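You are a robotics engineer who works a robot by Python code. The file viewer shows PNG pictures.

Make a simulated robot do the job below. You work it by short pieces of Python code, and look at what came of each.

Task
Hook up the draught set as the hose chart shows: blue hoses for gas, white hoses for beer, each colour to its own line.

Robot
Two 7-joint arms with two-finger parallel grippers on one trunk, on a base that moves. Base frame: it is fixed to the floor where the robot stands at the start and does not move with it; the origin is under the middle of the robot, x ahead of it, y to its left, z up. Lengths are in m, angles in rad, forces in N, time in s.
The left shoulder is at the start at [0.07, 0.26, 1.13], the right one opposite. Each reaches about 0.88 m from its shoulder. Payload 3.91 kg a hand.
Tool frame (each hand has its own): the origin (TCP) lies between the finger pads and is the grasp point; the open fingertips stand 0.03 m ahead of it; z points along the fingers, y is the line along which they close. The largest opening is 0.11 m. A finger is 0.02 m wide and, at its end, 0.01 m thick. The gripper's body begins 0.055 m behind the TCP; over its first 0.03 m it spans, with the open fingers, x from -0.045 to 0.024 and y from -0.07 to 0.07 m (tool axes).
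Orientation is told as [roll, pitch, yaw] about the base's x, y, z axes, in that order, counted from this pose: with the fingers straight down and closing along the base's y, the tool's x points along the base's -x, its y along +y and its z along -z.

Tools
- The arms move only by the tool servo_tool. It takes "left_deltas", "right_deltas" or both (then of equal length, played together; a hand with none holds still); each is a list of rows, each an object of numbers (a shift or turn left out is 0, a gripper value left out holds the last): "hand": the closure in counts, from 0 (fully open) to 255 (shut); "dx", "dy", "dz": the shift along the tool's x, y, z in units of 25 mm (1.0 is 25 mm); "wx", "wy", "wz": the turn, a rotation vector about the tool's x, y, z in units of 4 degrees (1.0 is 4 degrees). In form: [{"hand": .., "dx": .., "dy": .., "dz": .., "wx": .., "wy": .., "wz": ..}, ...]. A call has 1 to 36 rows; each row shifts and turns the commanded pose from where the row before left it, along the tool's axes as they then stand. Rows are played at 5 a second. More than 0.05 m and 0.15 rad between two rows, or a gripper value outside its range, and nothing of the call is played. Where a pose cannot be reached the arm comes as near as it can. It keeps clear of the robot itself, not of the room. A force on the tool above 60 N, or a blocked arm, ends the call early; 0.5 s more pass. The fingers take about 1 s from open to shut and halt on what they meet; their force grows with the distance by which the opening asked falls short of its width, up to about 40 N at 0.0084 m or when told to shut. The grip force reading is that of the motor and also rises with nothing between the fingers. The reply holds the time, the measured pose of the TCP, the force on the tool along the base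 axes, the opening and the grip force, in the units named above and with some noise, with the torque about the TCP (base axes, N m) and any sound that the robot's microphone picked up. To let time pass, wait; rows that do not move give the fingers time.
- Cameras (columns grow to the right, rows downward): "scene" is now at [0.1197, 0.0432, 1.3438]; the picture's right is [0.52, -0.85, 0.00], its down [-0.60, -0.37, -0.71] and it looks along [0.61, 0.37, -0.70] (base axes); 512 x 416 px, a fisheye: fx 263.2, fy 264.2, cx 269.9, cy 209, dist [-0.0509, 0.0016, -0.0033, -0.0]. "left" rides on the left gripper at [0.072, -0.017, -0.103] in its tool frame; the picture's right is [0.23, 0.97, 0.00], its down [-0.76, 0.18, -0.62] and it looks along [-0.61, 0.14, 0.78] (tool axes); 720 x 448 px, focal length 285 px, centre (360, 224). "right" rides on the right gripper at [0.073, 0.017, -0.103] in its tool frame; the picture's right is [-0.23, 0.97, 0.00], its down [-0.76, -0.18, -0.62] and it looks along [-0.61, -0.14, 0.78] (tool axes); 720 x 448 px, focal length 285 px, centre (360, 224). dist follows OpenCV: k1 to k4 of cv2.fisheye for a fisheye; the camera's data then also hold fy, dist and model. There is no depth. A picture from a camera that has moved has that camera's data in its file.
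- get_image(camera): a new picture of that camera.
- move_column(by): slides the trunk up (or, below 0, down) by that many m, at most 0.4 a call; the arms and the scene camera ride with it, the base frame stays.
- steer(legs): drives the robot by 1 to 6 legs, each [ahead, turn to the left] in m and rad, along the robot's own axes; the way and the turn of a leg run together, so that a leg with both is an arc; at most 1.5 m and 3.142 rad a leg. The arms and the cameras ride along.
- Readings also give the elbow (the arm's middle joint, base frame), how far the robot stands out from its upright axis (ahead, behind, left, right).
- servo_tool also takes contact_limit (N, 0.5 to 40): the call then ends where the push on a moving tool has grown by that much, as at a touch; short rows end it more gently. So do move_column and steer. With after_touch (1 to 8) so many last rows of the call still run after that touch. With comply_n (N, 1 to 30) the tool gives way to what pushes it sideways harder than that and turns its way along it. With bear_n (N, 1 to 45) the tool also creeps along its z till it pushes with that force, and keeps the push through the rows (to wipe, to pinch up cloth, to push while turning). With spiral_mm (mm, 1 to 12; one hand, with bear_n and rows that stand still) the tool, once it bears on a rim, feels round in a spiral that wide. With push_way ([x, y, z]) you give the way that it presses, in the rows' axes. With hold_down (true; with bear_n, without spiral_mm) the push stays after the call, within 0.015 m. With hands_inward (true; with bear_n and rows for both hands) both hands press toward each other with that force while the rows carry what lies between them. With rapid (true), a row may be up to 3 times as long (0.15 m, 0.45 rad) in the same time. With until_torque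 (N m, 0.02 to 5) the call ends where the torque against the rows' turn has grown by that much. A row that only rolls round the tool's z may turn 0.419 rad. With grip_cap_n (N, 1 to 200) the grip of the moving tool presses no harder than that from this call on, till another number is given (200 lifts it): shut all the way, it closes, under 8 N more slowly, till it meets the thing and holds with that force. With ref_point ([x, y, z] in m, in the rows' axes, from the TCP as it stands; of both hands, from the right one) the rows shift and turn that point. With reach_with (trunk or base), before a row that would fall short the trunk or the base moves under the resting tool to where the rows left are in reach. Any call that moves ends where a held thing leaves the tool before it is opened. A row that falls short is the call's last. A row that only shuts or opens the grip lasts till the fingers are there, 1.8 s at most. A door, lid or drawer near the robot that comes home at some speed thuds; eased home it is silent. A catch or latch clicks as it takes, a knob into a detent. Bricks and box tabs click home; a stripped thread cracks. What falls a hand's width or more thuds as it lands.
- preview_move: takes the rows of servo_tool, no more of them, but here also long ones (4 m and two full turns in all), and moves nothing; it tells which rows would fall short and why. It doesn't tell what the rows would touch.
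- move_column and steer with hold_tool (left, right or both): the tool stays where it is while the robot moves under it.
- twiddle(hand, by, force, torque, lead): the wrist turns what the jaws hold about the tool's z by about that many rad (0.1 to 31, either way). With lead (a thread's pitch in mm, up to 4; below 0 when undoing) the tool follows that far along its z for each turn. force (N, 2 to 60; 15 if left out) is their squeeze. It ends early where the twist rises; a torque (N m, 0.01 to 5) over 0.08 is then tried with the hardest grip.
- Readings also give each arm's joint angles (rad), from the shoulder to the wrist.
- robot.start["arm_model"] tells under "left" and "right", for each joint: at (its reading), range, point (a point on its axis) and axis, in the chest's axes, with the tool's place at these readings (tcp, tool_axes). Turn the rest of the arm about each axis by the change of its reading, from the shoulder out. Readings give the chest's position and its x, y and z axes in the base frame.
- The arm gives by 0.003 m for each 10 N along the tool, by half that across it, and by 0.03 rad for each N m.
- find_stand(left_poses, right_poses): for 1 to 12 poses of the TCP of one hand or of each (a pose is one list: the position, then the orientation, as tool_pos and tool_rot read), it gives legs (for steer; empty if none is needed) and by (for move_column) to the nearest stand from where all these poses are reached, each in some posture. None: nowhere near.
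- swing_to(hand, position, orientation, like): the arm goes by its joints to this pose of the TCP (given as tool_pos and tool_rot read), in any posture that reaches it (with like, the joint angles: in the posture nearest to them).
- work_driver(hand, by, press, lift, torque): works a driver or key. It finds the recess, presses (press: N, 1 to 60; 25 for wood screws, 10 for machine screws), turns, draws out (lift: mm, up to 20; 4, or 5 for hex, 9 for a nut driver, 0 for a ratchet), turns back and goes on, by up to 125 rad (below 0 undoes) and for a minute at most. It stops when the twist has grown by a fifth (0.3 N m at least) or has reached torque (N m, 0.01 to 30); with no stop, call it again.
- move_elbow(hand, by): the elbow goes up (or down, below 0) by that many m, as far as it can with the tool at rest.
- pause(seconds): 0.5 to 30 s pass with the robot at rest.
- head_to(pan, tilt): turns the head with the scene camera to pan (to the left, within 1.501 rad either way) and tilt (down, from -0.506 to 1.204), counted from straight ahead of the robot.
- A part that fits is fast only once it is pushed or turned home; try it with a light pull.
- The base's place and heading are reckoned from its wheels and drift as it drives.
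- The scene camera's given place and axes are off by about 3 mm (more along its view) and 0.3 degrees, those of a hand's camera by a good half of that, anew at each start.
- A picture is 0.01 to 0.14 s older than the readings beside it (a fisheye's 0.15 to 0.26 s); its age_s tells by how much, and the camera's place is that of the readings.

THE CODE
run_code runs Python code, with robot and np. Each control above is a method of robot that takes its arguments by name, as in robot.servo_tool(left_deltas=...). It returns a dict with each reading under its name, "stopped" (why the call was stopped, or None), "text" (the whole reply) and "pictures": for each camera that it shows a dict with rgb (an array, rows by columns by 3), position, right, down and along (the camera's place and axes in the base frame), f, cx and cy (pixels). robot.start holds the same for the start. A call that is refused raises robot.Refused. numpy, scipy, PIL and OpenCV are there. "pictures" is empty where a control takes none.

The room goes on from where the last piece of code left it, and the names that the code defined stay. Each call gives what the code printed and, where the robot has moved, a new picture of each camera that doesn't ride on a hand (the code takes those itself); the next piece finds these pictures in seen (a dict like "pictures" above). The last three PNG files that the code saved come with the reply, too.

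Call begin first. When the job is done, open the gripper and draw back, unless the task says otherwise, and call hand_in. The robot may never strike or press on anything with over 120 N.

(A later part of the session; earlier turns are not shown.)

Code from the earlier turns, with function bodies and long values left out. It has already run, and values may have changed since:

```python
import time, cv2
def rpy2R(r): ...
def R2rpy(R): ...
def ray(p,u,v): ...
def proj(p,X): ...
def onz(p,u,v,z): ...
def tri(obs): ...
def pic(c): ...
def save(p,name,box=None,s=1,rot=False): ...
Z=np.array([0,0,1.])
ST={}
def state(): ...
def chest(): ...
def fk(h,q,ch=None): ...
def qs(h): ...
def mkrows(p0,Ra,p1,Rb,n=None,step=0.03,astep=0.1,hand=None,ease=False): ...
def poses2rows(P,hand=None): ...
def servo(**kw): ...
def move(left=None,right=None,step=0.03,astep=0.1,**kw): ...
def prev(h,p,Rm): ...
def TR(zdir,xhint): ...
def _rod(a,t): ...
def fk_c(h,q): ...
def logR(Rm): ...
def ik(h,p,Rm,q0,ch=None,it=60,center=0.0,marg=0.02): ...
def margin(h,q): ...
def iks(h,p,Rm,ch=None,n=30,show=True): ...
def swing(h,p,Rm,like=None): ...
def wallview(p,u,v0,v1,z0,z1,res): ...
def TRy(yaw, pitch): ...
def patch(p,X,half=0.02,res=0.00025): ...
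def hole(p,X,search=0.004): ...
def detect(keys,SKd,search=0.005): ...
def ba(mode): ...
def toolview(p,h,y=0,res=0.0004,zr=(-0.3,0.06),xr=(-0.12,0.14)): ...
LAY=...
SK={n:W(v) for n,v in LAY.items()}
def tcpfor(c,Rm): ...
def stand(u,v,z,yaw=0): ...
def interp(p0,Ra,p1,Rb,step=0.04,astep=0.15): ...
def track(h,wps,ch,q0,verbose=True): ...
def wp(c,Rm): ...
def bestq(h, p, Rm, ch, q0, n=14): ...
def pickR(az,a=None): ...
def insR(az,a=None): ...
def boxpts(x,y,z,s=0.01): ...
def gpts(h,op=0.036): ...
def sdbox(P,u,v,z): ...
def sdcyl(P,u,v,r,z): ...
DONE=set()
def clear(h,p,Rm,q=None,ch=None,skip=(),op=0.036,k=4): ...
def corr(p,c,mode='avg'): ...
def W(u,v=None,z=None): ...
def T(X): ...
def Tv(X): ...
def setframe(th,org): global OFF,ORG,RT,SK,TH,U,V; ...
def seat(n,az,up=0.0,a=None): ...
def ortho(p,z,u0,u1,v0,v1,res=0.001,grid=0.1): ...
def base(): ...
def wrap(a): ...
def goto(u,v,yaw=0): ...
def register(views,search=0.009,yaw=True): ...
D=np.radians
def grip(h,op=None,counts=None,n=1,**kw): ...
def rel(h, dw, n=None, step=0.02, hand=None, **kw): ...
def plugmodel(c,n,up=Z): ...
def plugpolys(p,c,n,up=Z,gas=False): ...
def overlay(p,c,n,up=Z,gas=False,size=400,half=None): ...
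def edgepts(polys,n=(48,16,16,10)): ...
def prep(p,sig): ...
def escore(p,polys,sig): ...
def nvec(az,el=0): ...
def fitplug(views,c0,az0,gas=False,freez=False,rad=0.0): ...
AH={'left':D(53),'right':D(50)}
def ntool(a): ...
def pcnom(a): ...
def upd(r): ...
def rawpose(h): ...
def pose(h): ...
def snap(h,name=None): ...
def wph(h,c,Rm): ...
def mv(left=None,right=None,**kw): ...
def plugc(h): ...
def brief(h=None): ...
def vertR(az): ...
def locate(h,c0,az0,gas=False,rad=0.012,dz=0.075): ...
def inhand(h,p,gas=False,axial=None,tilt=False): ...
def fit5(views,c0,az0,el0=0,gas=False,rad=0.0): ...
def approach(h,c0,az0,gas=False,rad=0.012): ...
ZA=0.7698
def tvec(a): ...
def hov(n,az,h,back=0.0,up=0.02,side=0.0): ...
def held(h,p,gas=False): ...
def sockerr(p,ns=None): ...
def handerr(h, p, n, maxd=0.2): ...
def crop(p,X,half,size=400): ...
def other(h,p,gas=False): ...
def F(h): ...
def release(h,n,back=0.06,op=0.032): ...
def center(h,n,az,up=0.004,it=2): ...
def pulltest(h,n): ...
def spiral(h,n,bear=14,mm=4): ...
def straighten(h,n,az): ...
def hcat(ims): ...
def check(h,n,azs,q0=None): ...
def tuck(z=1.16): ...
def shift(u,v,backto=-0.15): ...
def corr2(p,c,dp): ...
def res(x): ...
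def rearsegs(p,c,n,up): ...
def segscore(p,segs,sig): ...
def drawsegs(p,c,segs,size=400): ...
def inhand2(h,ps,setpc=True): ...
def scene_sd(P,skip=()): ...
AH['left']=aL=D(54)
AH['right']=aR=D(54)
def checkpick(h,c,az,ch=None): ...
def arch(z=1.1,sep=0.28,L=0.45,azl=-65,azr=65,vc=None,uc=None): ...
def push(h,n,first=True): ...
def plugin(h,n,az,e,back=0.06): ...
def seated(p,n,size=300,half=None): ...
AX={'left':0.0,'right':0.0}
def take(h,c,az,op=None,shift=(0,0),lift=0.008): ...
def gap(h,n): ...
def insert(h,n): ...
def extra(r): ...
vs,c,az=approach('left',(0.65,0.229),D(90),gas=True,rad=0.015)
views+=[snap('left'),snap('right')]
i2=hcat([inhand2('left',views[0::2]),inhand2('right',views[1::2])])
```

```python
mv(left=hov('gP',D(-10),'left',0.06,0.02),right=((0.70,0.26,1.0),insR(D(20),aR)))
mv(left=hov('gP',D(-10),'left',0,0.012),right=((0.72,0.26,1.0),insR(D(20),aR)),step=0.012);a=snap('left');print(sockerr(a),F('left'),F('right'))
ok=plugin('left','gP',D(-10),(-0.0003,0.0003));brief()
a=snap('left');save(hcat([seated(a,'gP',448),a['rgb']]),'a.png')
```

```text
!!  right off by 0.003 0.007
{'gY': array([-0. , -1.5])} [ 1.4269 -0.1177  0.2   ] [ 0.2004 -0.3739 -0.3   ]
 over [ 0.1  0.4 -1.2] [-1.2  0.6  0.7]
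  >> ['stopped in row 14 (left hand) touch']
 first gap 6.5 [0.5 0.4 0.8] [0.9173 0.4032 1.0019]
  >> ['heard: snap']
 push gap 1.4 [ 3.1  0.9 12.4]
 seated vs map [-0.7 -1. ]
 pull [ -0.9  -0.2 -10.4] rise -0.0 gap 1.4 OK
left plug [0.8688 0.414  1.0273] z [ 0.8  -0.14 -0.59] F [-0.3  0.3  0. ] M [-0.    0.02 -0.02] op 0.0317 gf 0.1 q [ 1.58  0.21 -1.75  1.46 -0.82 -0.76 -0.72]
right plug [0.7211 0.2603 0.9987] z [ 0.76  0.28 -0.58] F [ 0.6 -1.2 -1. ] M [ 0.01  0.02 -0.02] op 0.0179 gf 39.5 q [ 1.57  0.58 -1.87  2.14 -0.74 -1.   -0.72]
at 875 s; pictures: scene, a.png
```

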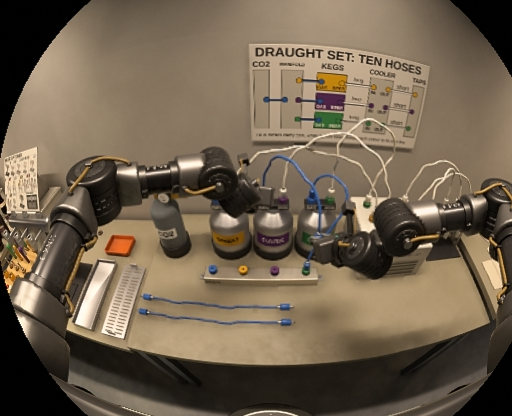

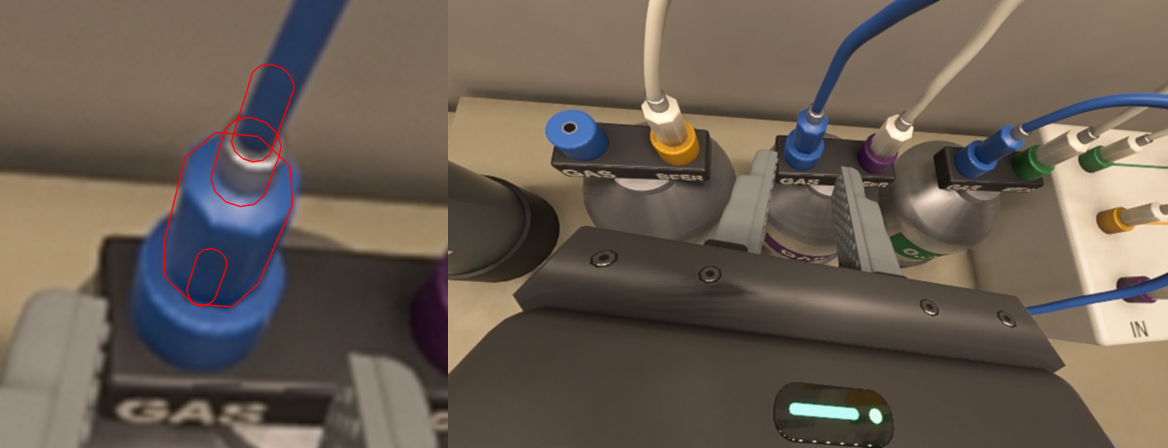

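```python
def pulltest(h,n):
    z0=plugc(h)[2]
    fz=F(h)[2];rel(h,(0,0,max(0.001,0.0003*fz)),n=3)
    for i in range(10):
        rel(h,(0,0,0.0015),n=2);upd(robot.pause(seconds=0.5))
        if F(h)[2]<-3.0 or plugc(h)[2]-z0>0.004: break
    ok=F(h)[2]<-3.0 and plugc(h)[2]-z0<0.003
    print(' pull',F(h).round(1),'rise',round((plugc(h)[2]-z0)*1000,1),'gap',round(gap(h,n)*1000,1),'OK' if ok else 'LOOSE')
    if ok: rel(h,(0,0,0.0004*F(h)[2]),n=2)
    return ok
mv(left=((0.78,0.49,1.06),insR(D(-20),aL)))
mv(left=((0.70,0.62,1.03),insR(D(-35),aL)))
mv(right=((0.71,0.32,0.93),insR(D(12),aR)))
mv(right=hov('mP',D(6),'right',0.03,0.03,0.0))
mv(right=hov('mP',D(6),'right',0,0.012),step=0.012);b=snap('right');print(sockerr(b),F('right'))
ok=plugin('right','mP',D(6),(-0.0005,0));brief('right')
b=snap('right');save(hcat([seated(b,'mP',448),b['rgb']]),'a.png')
```

```text
!!  left off by 0.0042 0.002
  !!  right off by 0.0031 0.004
{'mB': array([ 0.3, -2. ]), 'mY': array([-0.3, -1.3])} [-0.5385 -1.0909 -1.    ]
 over [-1.  -0.   0.1] [-0.4 -0.3  0.1]
  >> ['stopped in row 13 (right hand) touch']
 first gap 6.1 [ 1.5  0.9 -1.9] [0.766  0.3674 0.8317]
  >> ['heard: snap']
 push gap 0.4 [ 2.3  1.1 14.2]
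 seated vs map [-1.7  0.2]
 pull [-1.8 -0.4 -6.4] rise -0.2 gap 0.2 OK
right plug [0.7183 0.3628 0.859 ] z [ 0.8   0.1  -0.59] F [ 0.6 -0.9  0.5] M [ 0.01 -0.    0.  ] op 0.0316 gf 0.0 q [ 1.29  0.12 -1.89  1.71 -1.02 -1.25 -0.26]
at 897 s; pictures: scene, a.png
```

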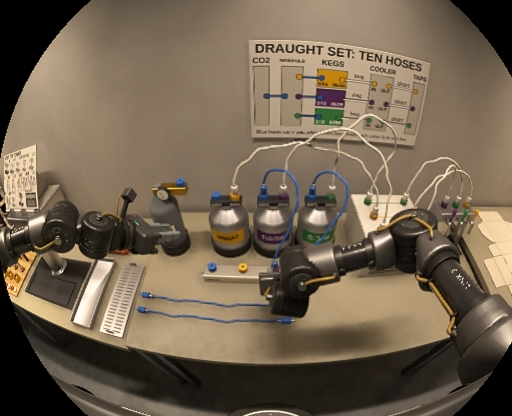

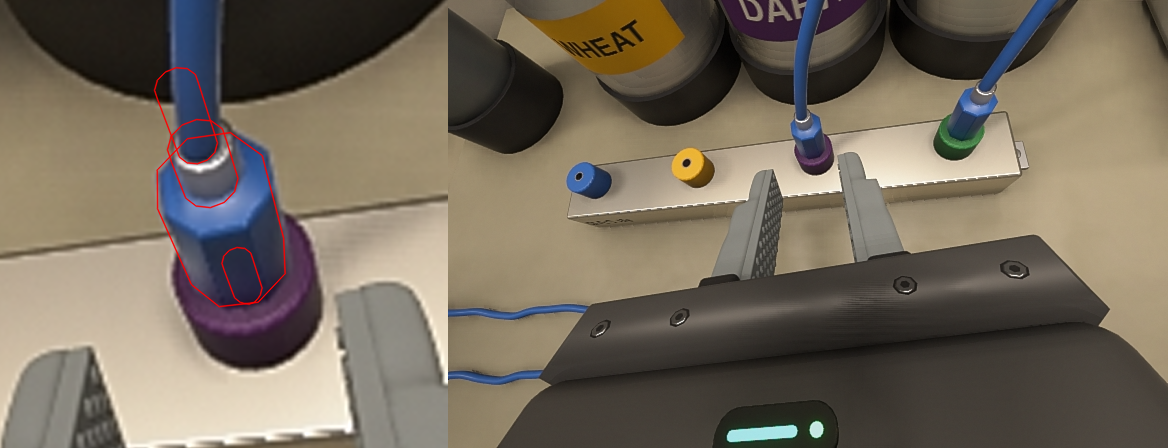

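```python
mv(right=((0.63,0.28,0.95),insR(D(20),aR)))
tuck(1.10)
ch=stand(0.17,0.555,1.25);PC={h:pcnom(AH[h]) for h in AH}
checkpick('left',(0.655,0.785),90,ch);checkpick('right',(0.653,0.332),-90,ch);checkpick('left',(0.598,0.783),90,ch);checkpick('right',(0.599,0.331),-90,ch)
shift(0.17,0.555)
mv(left=((0.69,0.70,1.0),insR(D(-45),D(55))),right=((0.66,0.36,0.95),insR(D(55),D(50))))
register([snap('left'),snap('right')],search=0.0105,yaw=False)
mv(right=((0.645,0.32,0.89),insR(D(88),D(15))))
vs,c,az=approach('right',(0.653,0.333),D(-90),gas=True,rad=0.015)
save(hcat([overlay(q,W(c),nvec(az),gas=True,half=70,size=300) for q in vs]),'a.png')
```

```text
left (0.655, 0.785) 0.13 [ 1.45 -0.09 -2.44  1.36 -1.34  0.01 -1.63] [(0.036, 'fing', 'tray'), (0.047, 'cam', 'table'), (0.057, 'body', 'table')]
right (0.653, 0.332) 0.13 [ 1.45 -0.11 -2.44  1.35 -1.34  0.02 -1.62] [(0.03, 'body', 'mP'), (0.03, 'body', 'mani'), (0.036, 'body', 'mPhose')]
left (0.598, 0.783) 0.11 [ 1.47 -0.1  -2.46  1.6  -1.32 -0.03 -1.4 ] [(0.038, 'fing', 'tray'), (0.047, 'cam', 'table'), (0.057, 'body', 'table')]
right (0.599, 0.331) 0.11 [ 1.47 -0.11 -2.46  1.59 -1.32 -0.02 -1.4 ] [(0.047, 'cam', 'table'), (0.057, 'body', 'table'), (0.075, 'body', 'mani')]
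base [0.171 0.556 0.007]
  !!  left off by 0.0036 0.003
  !!  right off by 0.0038 0.002
reg n 4 shift mm [ 2.1 -3.3 -0.4] yaw -0.0 rms 0.23
reg n 4 shift mm [ 0.   0.1 -0.2] yaw -0.0 rms 0.23
  !!  right off by 0.0036 0.006
plug [0.652  0.3366 0.7698] -90.8 0.76
both [0.6522 0.3365 0.7694] -90.8 0.68
right plug [0.651  0.3357 0.7981] z [-0.01 -0.59 -0.81] F [ 0.9 -0.9  0.7] M [0.02 0.02 0.02] op 0.0316 gf 0.1 q [ 1.52 -0.08 -2.42  1.45 -1.36  0.05 -1.57]
at 920 s; pictures: scene, a.png
```

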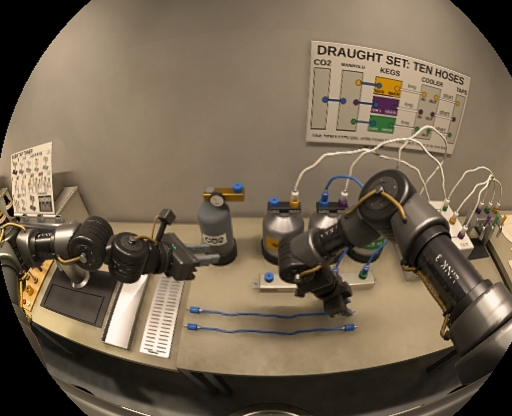

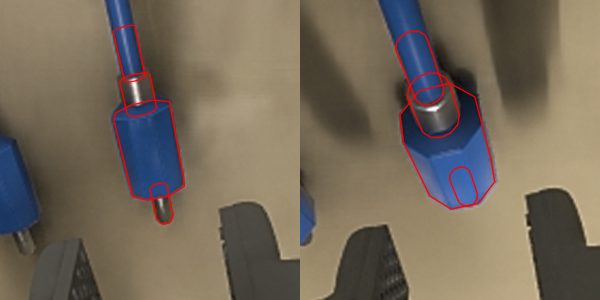

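```python
i1=take('right',c,az,op=0.032)
mv(right=((c[0]-0.003,c[1]+0.003,0.793),pickR(az,D(78))))
mv(left=((0.65,0.79,0.9),insR(D(-85),D(20))))
vs,c,az=approach('left',(0.654,0.787),D(90),gas=True,rad=0.015)
save(hcat([overlay(q,W(c),nvec(az),gas=True,half=70,size=300) for q in vs]),'a.png')
```

```text
>> ['stopped in row 9 (right hand) touch']
right plug [0.6539 0.3359 0.7695] z [-0.01 -0.59 -0.81] F [-0.3 -0.7  0.3] M [ 0.01  0.01 -0.05] op 0.018 gf 40.3 q [ 1.46 -0.1  -2.45  1.35 -1.33  0.04 -1.61]
 axial -0.7
right in hand up,side [-0.36  0.34] 0.42
plug [0.656  0.79   0.7698] 88.8 0.73
both [0.6566 0.7907 0.7685] 89.4 0.65
left plug [0.6568 0.7895 0.7972] z [ 0.01  0.59 -0.81] F [ 0.2  0.2 -0.5] M [ 0.01 -0.01 -0.03] op 0.0317 gf 0.0 q [ 1.5  -0.08 -2.4   1.42 -1.38  0.   -1.64]
at 934 s; pictures: scene, a.png
```

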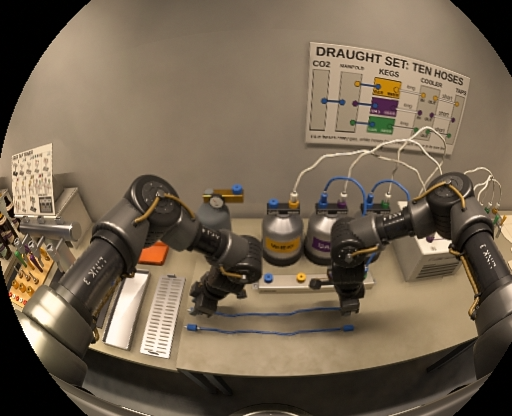

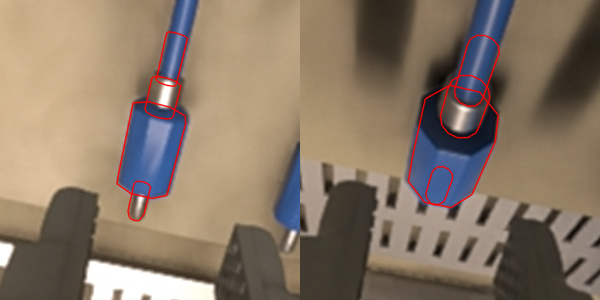

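```python
i1=take('left',c,az,op=0.032)
arch(z=1.03,sep=0.26,L=0.45,azl=-45,azr=45,uc=0.67,vc=0.53)
views=[snap('left'),snap('right')]
mv(left=((0.79,0.60,1.06),insR(D(-10),aL)),right=((0.68,0.40,0.98),insR(D(25),aR)));views+=[snap('left'),snap('right')]
register(views,search=0.007)
i2=hcat([inhand2('left',views[0::2]),inhand2('right',views[1::2])])
check('left','gY',(5,0,-5,-12));check('right','mY',(0,10,20));print([sockerr(p) for p in views[2:]])
save(views[2],'a.png')
```

```text
left plug [0.6553 0.7912 0.7702] z [ 0.01  0.59 -0.81] F [0.8 0.2 0.6] M [ 0.02 -0.03  0.  ] op 0.0179 gf 39.6 q [ 1.44 -0.09 -2.43  1.34 -1.35 -0.01 -1.66]
 axial -0.6
left in hand up,side [-1.32  0.62] 0.56
  !!  left off by 0.003 0.005
  !!  right off by 0.0032 0.005
left plug [0.668  0.6583 1.0289] z [ 0.57 -0.57 -0.59] F [-0.2  0.9  0.3] M [ 0.02 -0.02  0.03] op 0.0176 gf 39.9 q [ 1.6   0.79 -1.8   2.37 -0.55 -0.7  -1.18]
right plug [0.6701 0.4008 1.0306] z [ 0.57  0.57 -0.59] F [ 0.  -0.3  0.2] M [-0.04 -0.05  0.02] op 0.018 gf 39.9 q [ 1.57  1.02 -1.78  2.38 -0.5  -0.55 -1.34]
reg n 3 shift mm [ 0.5 -0.7  0.3] yaw -0.0107 rms 0.44
reg n 3 shift mm [-0.2 -0.   0.1] yaw 0.0008 rms 0.37
left in hand up,side [-1.89  1.03] 0.48
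right in hand up,side [-0.86  0.34] 0.55
gY 5 0.4 [ 1.17 -0.   -1.11  1.21 -0.7  -1.3  -1.32] [(0.021, 'fing', 'bY'), (0.023, 'fing', 'kegY'), (0.025, 'fing', 'bYhose')]
gY 0 0.44 [ 1.23  0.04 -1.21  1.23 -0.81 -1.17 -1.19] [(0.023, 'fing', 'bY'), (0.023, 'fing', 'kegY'), (0.027, 'fing', 'bYhose')]
gY -5 0.48 [ 1.29  0.08 -1.31  1.26 -0.82 -1.04 -1.13] [(0.023, 'body', 'co2'), (0.023, 'fing', 'kegY'), (0.025, 'body', 'co')]
gY -12 0.54 [ 1.33  0.14 -1.39  1.31 -0.76 -0.9  -1.18] [(0.014, 'body', 'co2'), (0.015, 'body', 'co'), (0.023, 'fing', 'kegY')]
mY 0 0.68 [ 1.18  0.34 -1.87  1.74 -0.6  -1.33 -0.69] [(0.023, 'fing', 'mani'), (0.049, 'body', 'mPhose'), (0.056, 'fing', 'table')]
mY 10 0.72 [ 0.64  0.45 -1.33  1.79  0.36 -1.13 -2.24] [(0.023, 'fing', 'mani'), (0.035, 'body', 'mPhose'), (0.05, 'body', 'mP')]
mY 20 0.71 [ 1.06  0.55 -1.83  1.81  0.09 -0.98 -1.63] [(0.02, 'body', 'mPhose'), (0.023, 'fing', 'mani'), (0.036, 'body', 'mP')]
[{'gY': array([0.3, 0. ]), 'co': array([0.3, 0. ])}, {'mB': array([-1.3, -0.5])}]
at 949 s; pictures: scene, a.png
```

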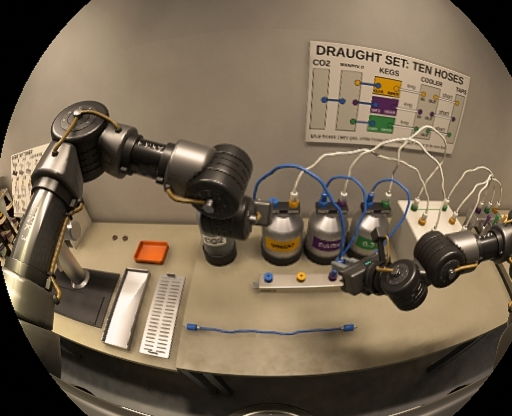

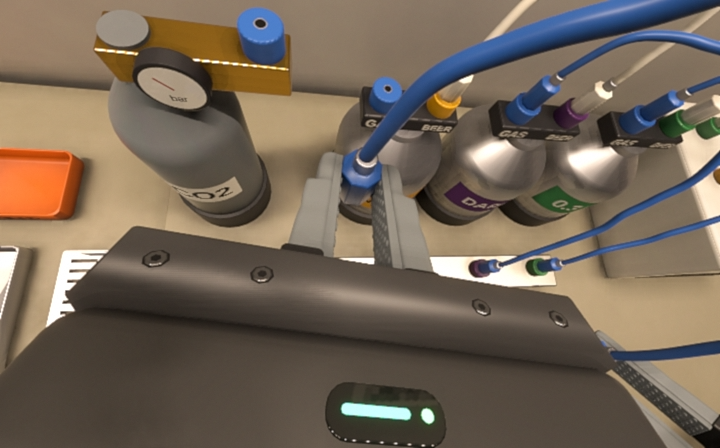

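```python
mv(left=hov('gY',D(-2),'left',0.10,0.025),right=((0.69,0.38,1.0),insR(D(22),aR)))
mv(left=hov('gY',D(-2),'left',0.045,0.015),right=((0.71,0.385,1.0),insR(D(22),aR)),step=0.015);a=snap('left');print(sockerr(a))
mv(left=hov('gY',D(-2),'left',0,0.012),step=0.012);a=snap('left');print(sockerr(a),F('left'),F('right'))
ok=plugin('left','gY',D(-2),(-0.0003,0.0));brief()
a=snap('left');save(hcat([seated(a,'gY',448),a['rgb']]),'a.png')
```

```text
{'co': array([-0.5, -0. ])}
{'co': array([-1. , -0.7])} [-0.9359 -0.3523  0.3   ] [0.948  0.0363 0.1   ]
 over [ 0.   0.3 -0.4] [ 0.8 -0.6 -0.8]
  >> ['stopped in row 9 (left hand) touch']
 first gap 11.5 [-0.2  1.4  0.1] [0.9152 0.553  1.0063]
NOT IN
  >> ['the left tool went since the first touch: [-0.0023, -0.0013, -0.0062]', 'stopped in row 6 (left hand): it sank and bears again, or is held from two sides; the commanded pose is now the measured one']
 spiral gap 3.4 moved [-1.3  0.7 -8.1] [ 2.6  1.7 -0.6] vs map [-1.1 -0.6]
 straight [ 2.2  2.2 -0.8] [ 0.05 -0.08  0.  ] 3.5
  >> ['heard: snap']
 push gap -0.3 [ 3.   2.1 10.8]
 seated vs map [-1.2  0.7]
 pull [ 0.3  2.7 -3.3] rise 0.2 gap -0.1 OK
left plug [0.8668 0.5561 1.0318] z [ 0.81 -0.03 -0.59] F [ 1.1 -0.1 -0.9] M [ 0.02  0.01 -0.03] op 0.0316 gf 0.1 q [ 1.74 -0.02 -1.92  1.47 -1.1  -0.73 -0.17]
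right plug [0.7108 0.3845 0.9996] z [ 0.75  0.3  -0.59] F [0.1 0.5 0. ] M [-0.04 -0.01 -0.01] op 0.018 gf 39.9 q [ 1.64  0.79 -1.95  2.35 -0.65 -1.   -0.82]
at 978 s; pictures: scene, a.png
```

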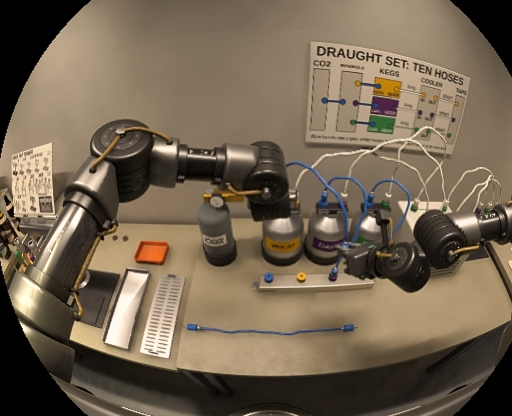

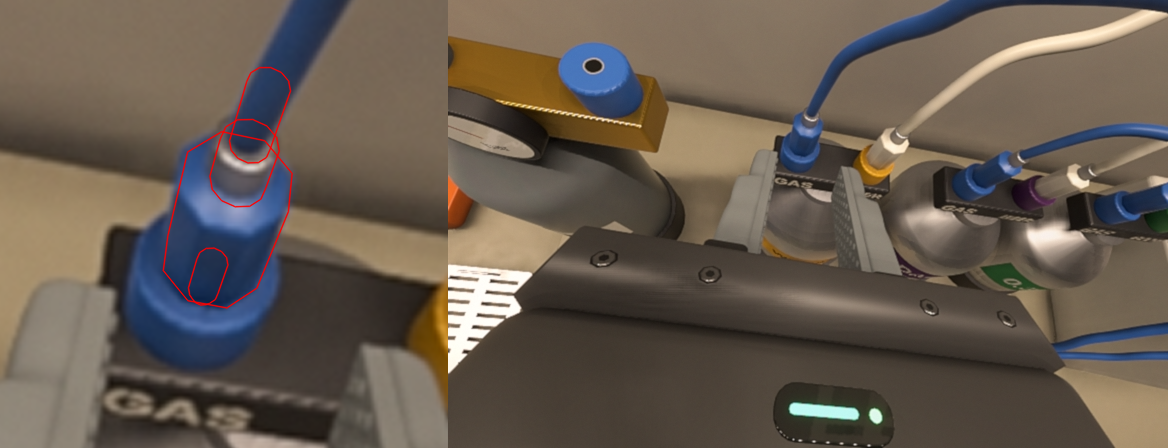

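```python
mv(left=((0.77,0.60,1.08),insR(D(-8),aL)))
mv(left=((0.70,0.76,1.06),insR(D(-30),aL)))
mv(right=((0.70,0.42,0.93),insR(D(12),aR)));b0=snap('right')
mv(right=hov('mY',D(6),'right',0.045,0.02,-0.035));b=snap('right');print(sockerr(b0),sockerr(b),F('right'))
save(b,'a.png')
```

```text
!!  left off by 0.0032 0.01
  !!  left off by 0.0051 0.008
  !!  right off by 0.0035 0.002
{'mB': array([-2.2, -0.3])} {'mB': array([-1.3, -0.5])} [-1.2043  0.8716 -0.2   ]
at 984 s; pictures: scene, a.png
```

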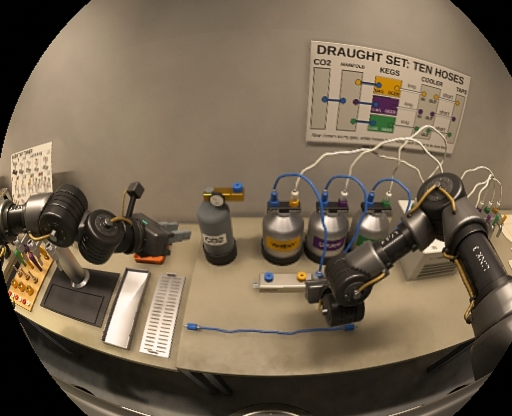

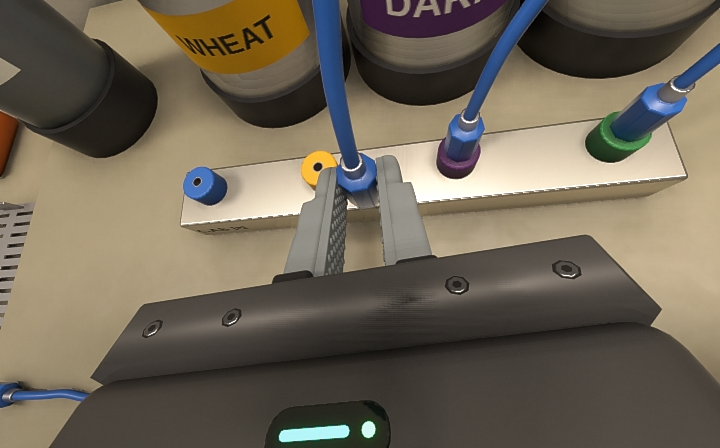

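```python
from scipy.ndimage import minimum_filter
g=b['rgb'].astype(float).sum(2)[160:174,311:325];w=np.clip(np.percentile(g,25)-g,0,None);yy,xx=np.mgrid[160:174,311:325]
uv=((w*xx).sum()/w.sum(),(w*yy).sum()/w.sum());e=Tv(onz(b,*uv,SK['mY'][2])-SK['mY']);print(uv,e*1000)
mv(right=hov('mY',D(6),'right',0,0.012),step=0.012);snap('right')
ok=plugin('right','mY',D(6),(-0.0015,np.clip(e[1],-0.0015,0.0015)));brief('right')
b=snap('right');save(hcat([seated(b,'mY',448),b['rgb']]),'a.png')
```

```text
(np.float64(317.40603493912124), np.float64(166.47661902241046)) [-1.2921 -0.359   0.    ]
 over [0.5 0.1 1.1] [ 0.4 -0.2  0.4]
  >> ['stopped in row 10 (right hand) touch']
 first gap 9.4 [ 2.8  1.7 -2.5] [0.7645 0.4674 0.8344]
  >> ['heard: snap']
 push gap 0.3 [ 5.9  1.2 18.7]
 seated vs map [-1.6  1. ]
 pull [ 6.2  1.9 -3.4] rise 0.1 gap 0.5 OK
right plug [0.716  0.4634 0.86  ] z [ 0.8   0.09 -0.59] F [-0.5  1.3 -0.2] M [0.   0.   0.01] op 0.0315 gf 0.1 q [ 1.16  0.37 -1.75  1.97 -1.11 -1.41 -0.34]
at 1000 s; pictures: scene, a.png
```

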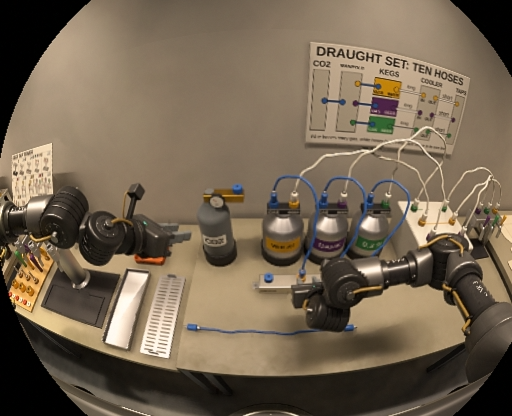

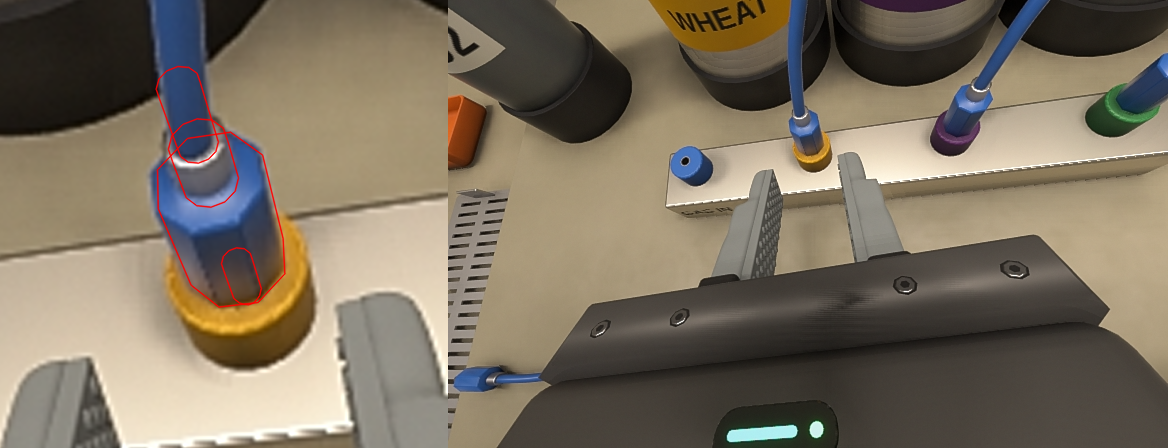

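```python
mv(right=((0.64,0.40,0.92),insR(D(25),D(50))))
PC={h:pcnom(AH[h]) for h in AH}
mv(left=((0.62,0.79,0.93),insR(D(-75),D(30))),right=((0.60,0.32,0.89),insR(D(85),D(18))))
vs,c,az=approach('right',(0.598,0.334),D(-90),gas=True,rad=0.015)
ims=[overlay(q,W(c),nvec(az),gas=True,half=70,size=300) for q in vs]
i1=take('right',c,az,op=0.032)
mv(right=((c[0],c[1]+0.003,0.793),pickR(az,D(78))))
vs,c,az=approach('left',(0.598,0.787),D(90),gas=True,rad=0.015)
save(hcat(ims+[overlay(q,W(c),nvec(az),gas=True,half=70,size=300) for q in vs]),'a.png')
```

```text
plug [0.6016 0.3331 0.7698] -89.8 0.66
both [0.6014 0.3334 0.7704] -89.3 0.62
right plug [0.6002 0.3321 0.7978] z [ 0.   -0.59 -0.81] F [-0.1  0.7 -0.1] M [-0.01  0.01  0.03] op 0.0315 gf 0.1 q [ 1.57 -0.09 -2.43  1.71 -1.34  0.03 -1.35]
  >> ['stopped in row 9 (right hand) touch']
right plug [0.6015 0.3347 0.7699] z [ 0.   -0.59 -0.81] F [ 0.5  0.2 -0.6] M [0.03 0.01 0.  ] op 0.0181 gf 40.1 q [ 1.51 -0.1  -2.45  1.64 -1.31 -0.   -1.38]
 axial 1.3
right in hand up,side [-0.68  0.64] 0.48
  !!  right off by 0.0033 0.005
plug [0.5951 0.7866 0.7698] 90.5 0.72
both [0.5955 0.7873 0.7677] 90.8 0.67
left plug [0.5968 0.7847 0.7985] z [-0.01  0.59 -0.81] F [ 0.7 -0.2  1. ] M [-0.   -0.01 -0.01] op 0.0316 gf 0.1 q [ 1.53 -0.09 -2.41  1.67 -1.36 -0.   -1.39]
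at 1021 s; pictures: scene, a.png
```

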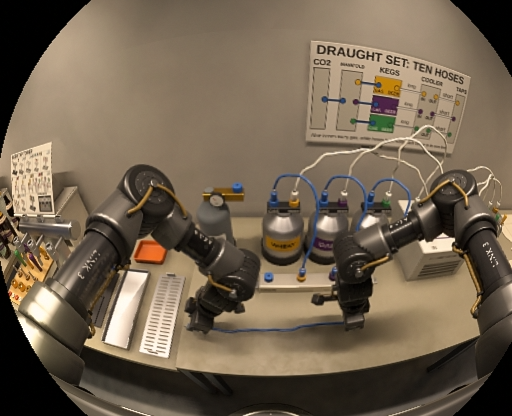

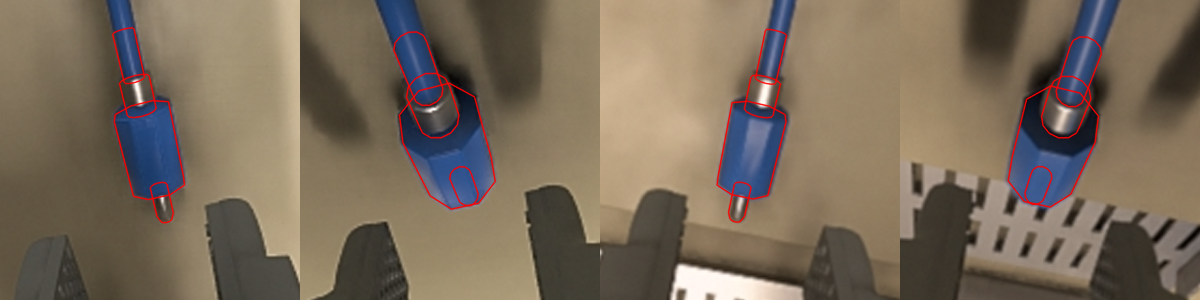

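```python
i1=take('left',c,az,op=0.032)
arch(z=1.06,sep=0.26,L=0.45,azl=-45,azr=45,uc=0.68,vc=0.58)
views=[snap('left'),snap('right')]
check('left','co',(-10,-20,-30));check('right','mB',(0,10,20))
mv(left=hov('co',D(-22),'left',0.10,0.025),right=((0.69,0.48,1.05),insR(D(25),aR)));views+=[snap('left'),snap('right')]
mv(left=hov('co',D(-22),'left',0.045,0.012,-0.03),right=((0.71,0.48,1.06),insR(D(22),aR)),step=0.015);views+=[snap('left'),snap('right')]
i2=hcat([inhand2('left',views[0::2]),inhand2('right',views[1::2])])
print([sockerr(p) for p in views]);save(views[4],'a.png');brief()
```

```text
>> ['stopped in row 9 (left hand) touch']
left plug [0.5955 0.7901 0.7699] z [-0.    0.59 -0.81] F [-0.2 -0.   0.7] M [ 0.01 -0.02  0.  ] op 0.0179 gf 40.2 q [ 1.47 -0.09 -2.45  1.6  -1.33 -0.04 -1.41]
 axial -2.8
left in hand up,side [-3.    1.01] 0.53
  !!  right off by 0.0032 0.004
left plug [0.6821 0.7099 1.061 ] z [ 0.57 -0.57 -0.59] F [ 0.2 -0.1 -0.8] M [-0.    0.02 -0.01] op 0.0179 gf 40.2 q [ 1.74  0.96 -1.82  2.35 -0.57 -0.46 -1.21]
right plug [0.6812 0.4528 1.0612] z [ 0.57  0.58 -0.59] F [-0.9 -1.3  0.3] M [ 0.01 -0.    0.  ] op 0.0178 gf 39.8 q [ 1.73  0.82 -1.78  2.38 -0.65 -0.6  -1.04]
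co -10 0.64 [ 1.8   0.34 -1.91  1.64 -0.83 -0.63 -0.58] [(0.012, 'fing', 'gauge'), (0.023, 'fing', 'co2'), (0.049, 'body', 'gauge')]
co -20 0.75 [ 1.71  0.45 -1.78  1.65 -0.71 -0.56 -0.91] [(0.012, 'fing', 'gauge'), (0.023, 'fing', 'co2'), (0.04, 'body', 'gauge')]
co -30 0.83 [ 1.64  0.52 -1.69  1.62 -0.64 -0.4  -1.17] [(0.012, 'fing', 'gauge'), (0.023, 'fing', 'co2'), (0.032, 'body', 'gauge')]
mB 0 0.57 [ 0.97  0.17 -1.66  1.59 -0.11 -1.44 -1.37] [(0.023, 'fing', 'mani'), (0.049, 'body', 'mYhose'), (0.055, 'fing', 'table')]
mB 10 0.65 [ 0.93  0.25 -1.66  1.65  0.11 -1.28 -1.69] [(0.023, 'fing', 'mani'), (0.034, 'body', 'mYhose'), (0.05, 'body', 'mY')]
mB 20 0.72 [ 0.91  0.32 -1.59  1.69  0.04 -1.1  -1.79] [(0.02, 'body', 'mYhose'), (0.023, 'fing', 'mani'), (0.036, 'body', 'mY')]
  !!  left off by 0.0031 0.006
  !!  left off by 0.0038 0.005
left in hand up,side [-2.69  1.21] 0.44
right in hand up,side [-0.85  0.64] 0.62
[{}, {}, {'co': array([-1.5,  1. ])}, {}, {'co': array([0.3, 1.2])}, {}]
left plug [0.8426 0.6481 1.0886] z [ 0.75 -0.3  -0.59] F [-0.5  0.2 -0.2] M [-0.02 -0.03  0.  ] op 0.0179 gf 40.3 q [ 1.8   0.48 -1.82  1.86 -0.79 -0.61 -0.74]
right plug [0.7105 0.4808 1.0601] z [ 0.75  0.3  -0.59] F [-0.1 -1.   0. ] M [ 0.04  0.01 -0.01] op 0.0178 gf 39.6 q [ 1.96  0.31 -2.04  2.33 -1.08 -0.89  0.01]
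at 1038 s; pictures: scene, a.png
```

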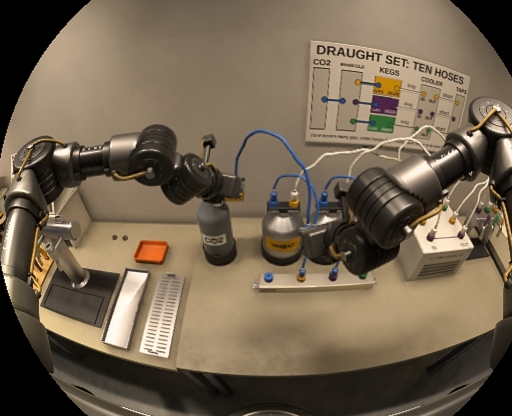

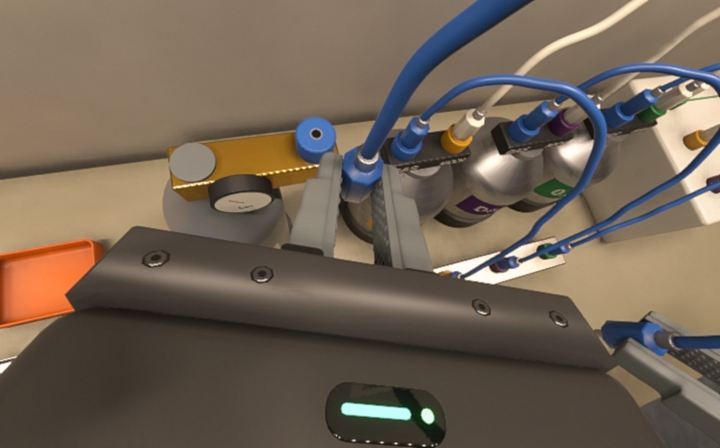

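```python
PC['left']=pcnom(aL)+tvec(aL)*(-0.0014)
mv(left=hov('co',D(-22),'left',0,0.015),step=0.012);a=snap('left')
ok=plugin('left','co',D(-22),(-0.0005,0.0008));brief()
a=snap('left');save(hcat([seated(a,'co',448),a['rgb']]),'a.png')
```

```text
over [-0.8  1.  -0.3] [-0.3 -1.2 -0.6]
  >> ['stopped in row 8 (left hand) touch']
 first gap 10.9 [-0.7  1.6 -0.7] [0.8923 0.6567 1.0705]
NOT IN
  >> ['the left tool went since the first touch: [-0.0012, 0.0003, -0.0053]', 'stopped in row 6 (left hand): it sank and bears again, or is held from two sides; the commanded pose is now the measured one']
 spiral gap 3.1 moved [ 1.1  0.1 -7.8] [-1.9 -0.3  0.8] vs map [-0.6  0.7]
 straight [-3.8 -0.7  2. ] [-0.03  0.07 -0.06] 4.0
  >> ['heard: snap']
 push gap 2.2 [-1.7  2.1 12.6]
 seated vs map [-0.5  0.5]
 pull [-3.2 -1.2 -4.5] rise -1.6 gap 0.6 OK
left plug [0.8498 0.6738 1.0947] z [ 0.76 -0.3  -0.58] F [0.6 0.7 0.3] M [-0.01  0.02  0.  ] op 0.0316 gf 0.0 q [ 1.79  0.55 -1.8   1.85 -0.76 -0.58 -0.83]
right plug [0.7097 0.48   1.0592] z [ 0.75  0.31 -0.59] F [-0.8  0.2  0.4] M [ 0.    0.   -0.02] op 0.0178 gf 40.6 q [ 1.96  0.31 -2.05  2.33 -1.08 -0.9   0.01]
at 1059 s; pictures: scene, a.png
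```

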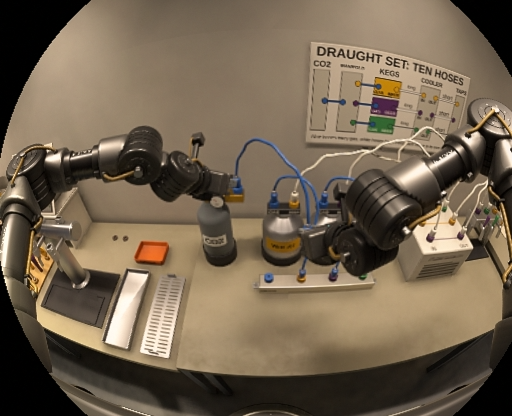

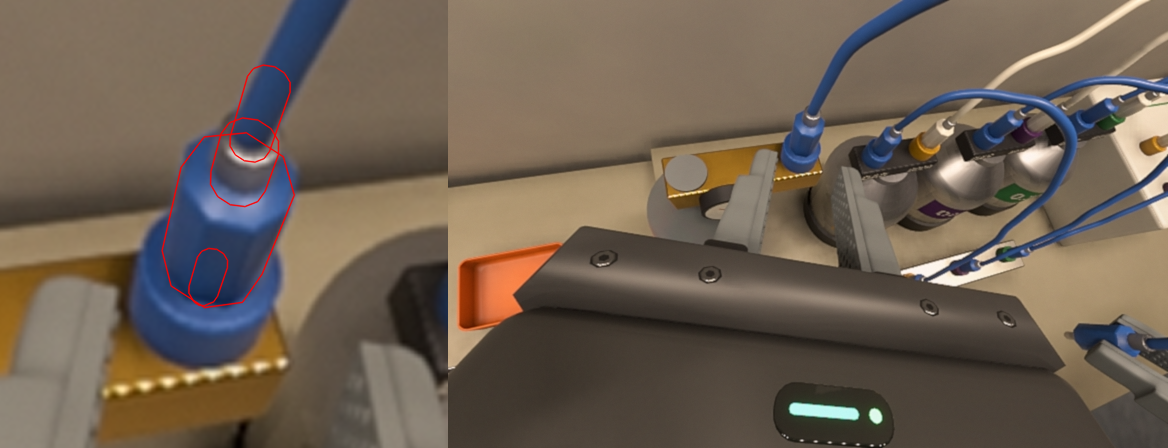

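```python
mv(left=((0.76,0.76,1.13),insR(D(-25),aL)))
mv(left=((0.70,0.84,1.10),insR(D(-35),aL)))
mv(right=((0.715,0.54,0.96),insR(D(12),aR)));print(F('right'))
mv(right=hov('mB',D(8),'right',0.035,0.045,-0.035),step=0.015);b0=snap('right');print(sockerr(b0),F('right'))
mv(right=hov('mB',D(8),'right',0,0.015),step=0.012);b=snap('right');print(F('right'));brief()
save(pic('scene'),'b.png',box=(170,110,430,330),s=4);save(hcat([inhand2('right',[b],False),b0['rgb']]),'a.png')
```

```text
[-0.1323  0.976  -0.1   ]
{} [-0.0242  0.632  -0.8   ]
[ 0.0121 -0.316  -0.3   ]
left plug [0.702  0.8401 1.102 ] z [ 0.66 -0.47 -0.59] F [-0.2  0.5  0.4] M [0.   0.   0.02] op 0.0316 gf 0.1 q [ 1.86  1.25 -1.8   2.28 -0.66 -0.26 -1.25]
right plug [0.7648 0.5689 0.8555] z [ 0.8   0.11 -0.59] F [ 0.  -0.3 -0.3] M [ 0.03 -0.03 -0.01] op 0.0178 gf 40.2 q [ 1.49 -0.09 -2.21  1.63 -0.96 -1.05  0.03]
right in hand up,side [-0.64  0.59] 0.56
at 1069 s; pictures: scene, b.png, a.png
```

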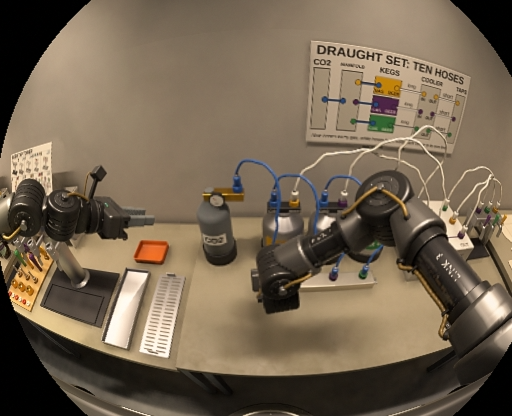

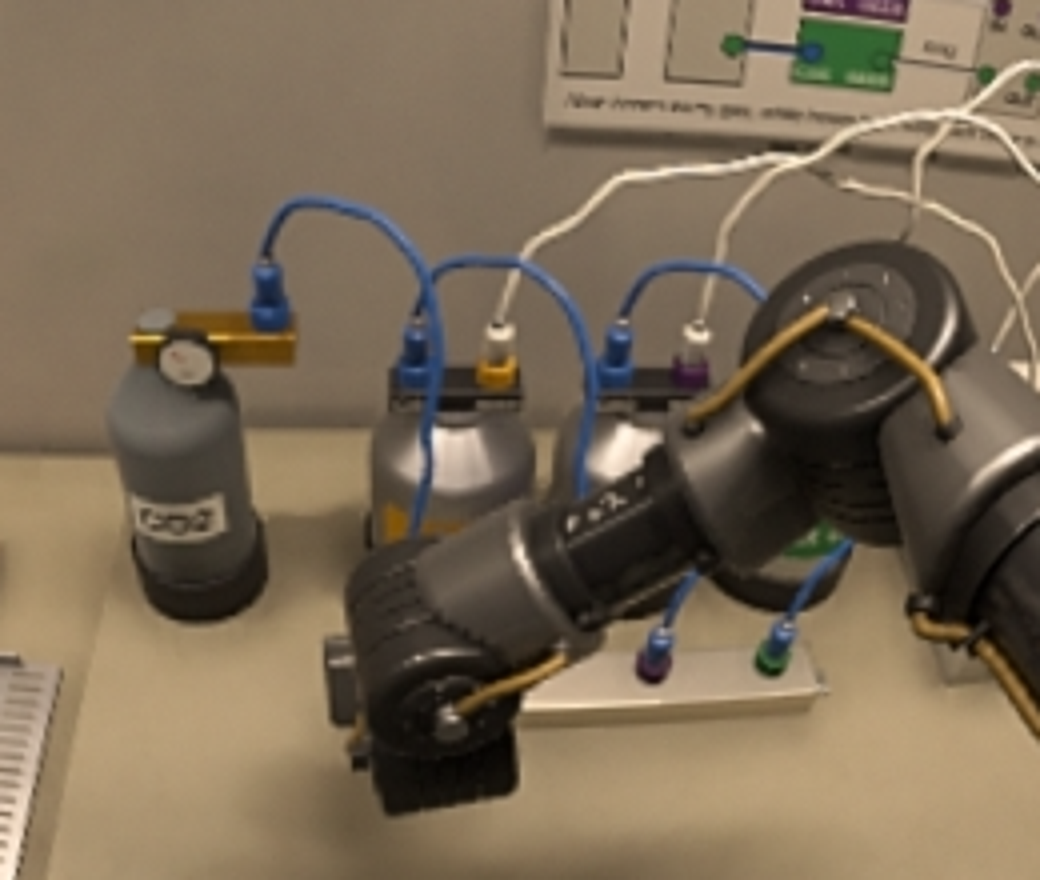

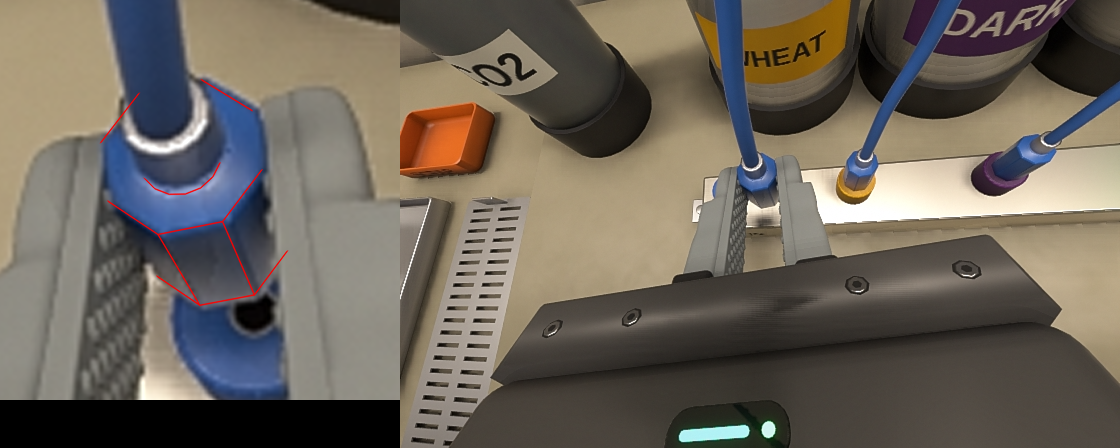

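```python
ok=plugin('right','mB',D(8),(-0.0008,0.0));brief('right');print(len(DONE))
b=snap('right');save(hcat([seated(b,'mB',448),b['rgb']]),'a.png')
```

```text
over [ 0.  -0.3  0.5] [-0.5 -0.6  0.2]
  >> ['stopped in row 11 (right hand) touch']
 first gap 7.2 [ 2.5  2.4 -1.2] [0.7641 0.569  0.8341]
  >> ['heard: snap']
 push gap 1.5 [-2.1 -0.  19. ]
 seated vs map [-0.4  0.1]
 pull [-1.2  3.5 -5.1] rise -1.7 gap -0.2 OK
right plug [0.7169 0.5613 0.8623] z [ 0.8   0.11 -0.59] F [-0.2 -0.4 -0.2] M [ 0.04 -0.01  0.03] op 0.032 gf 0.0 q [ 1.29 -0.01 -1.9   1.75 -1.46 -1.27  0.19]
20
at 1083 s; pictures: scene, a.png
```

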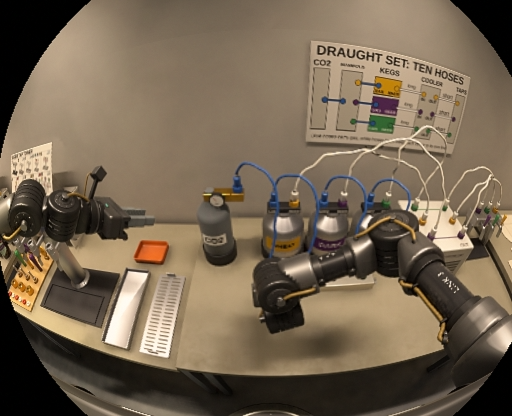

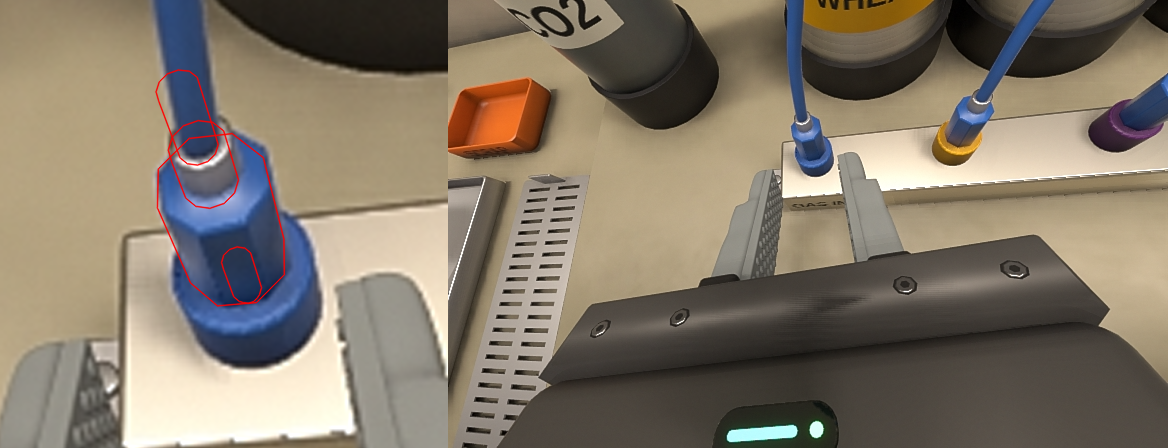

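```python
mv(right=((0.64,0.42,0.93),insR(D(20),aR)))
servo(left_deltas=[dict(hand=0)],right_deltas=[dict(hand=0)])
mv(left=((0.72,0.66,1.04),insR(D(-20),D(75))),right=((0.68,0.33,0.99),insR(D(15),D(75))))
a1=snap('left');b1=snap('right')
mv(left=((0.66,0.62,0.88),insR(D(-30),D(68))),right=((0.65,0.30,0.88),insR(D(25),D(68))))
a2=snap('left');b2=snap('right')
def lab(im,t): im=im.copy();cv2.putText(im,t,(4,18),0,0.6,(255,255,0),2);return im
def tile(p,n): return lab(crop(p,SK[n]+0.012*Z,0.035*p['f']/((SK[n]-p['position'])@p['along']),220),n)
row1=hcat([tile(a1,n) for n in('co','gY','bY')]+[tile(b1,n) for n in('gP','bP','gG')])
row2=hcat([tile(b1,'bG')]+[tile(a2,n) for n in('mB','mY')]+[tile(b2,n) for n in('mP','mG')]+[tile(a2,'mP')])
save(np.vstack([row1,row2]),'a.png');brief()
```

```text
>> ['right hand out of reach, approached as far as the arm can: row 4 (row 4: joint 3, 5 at its end (1 is at the shoulder); short by 0.018 m and 0.017 rad)']
  !!  right off by 0.0753 0.093
  >> ['right hand out of reach, approached as far as the arm can: row 1 (row 1: joint 3, 5 at its end (1 is at the shoulder); short by 0.022 m and 0.052 rad)']
  !!  left off by 0.1664 0.389
  !!  right off by 0.1689 0.367
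  >> ['right hand out of reach, approached as far as the arm can: row 1 (row 1: joint 3, 5 at its end (1 is at the shoulder); short by 0.01 m and 0.017 rad)']
  !!  left off by 0.265 0.182
  !!  right off by 0.1776 0.286
left plug [0.7009 0.7938 1.0711] z [ 0.72 -0.45 -0.53] F [ 0.  -0.3  0.4] M [-0.01 -0.01 -0.01] op 0.1101 gf 0.0 q [ 1.67  1.15 -1.83  2.35 -0.46 -0.55 -1.31]
right plug [0.6769 0.4689 0.9017] z [ 0.78  0.22 -0.58] F [-0.5  0.1  0.1] M [ 0.01 -0.03  0.  ] op 0.1097 gf 0.0 q [ 1.66 -0.2  -2.57  2.17 -1.43 -1.27  0.96]
at 1089 s; pictures: scene, a.png
```

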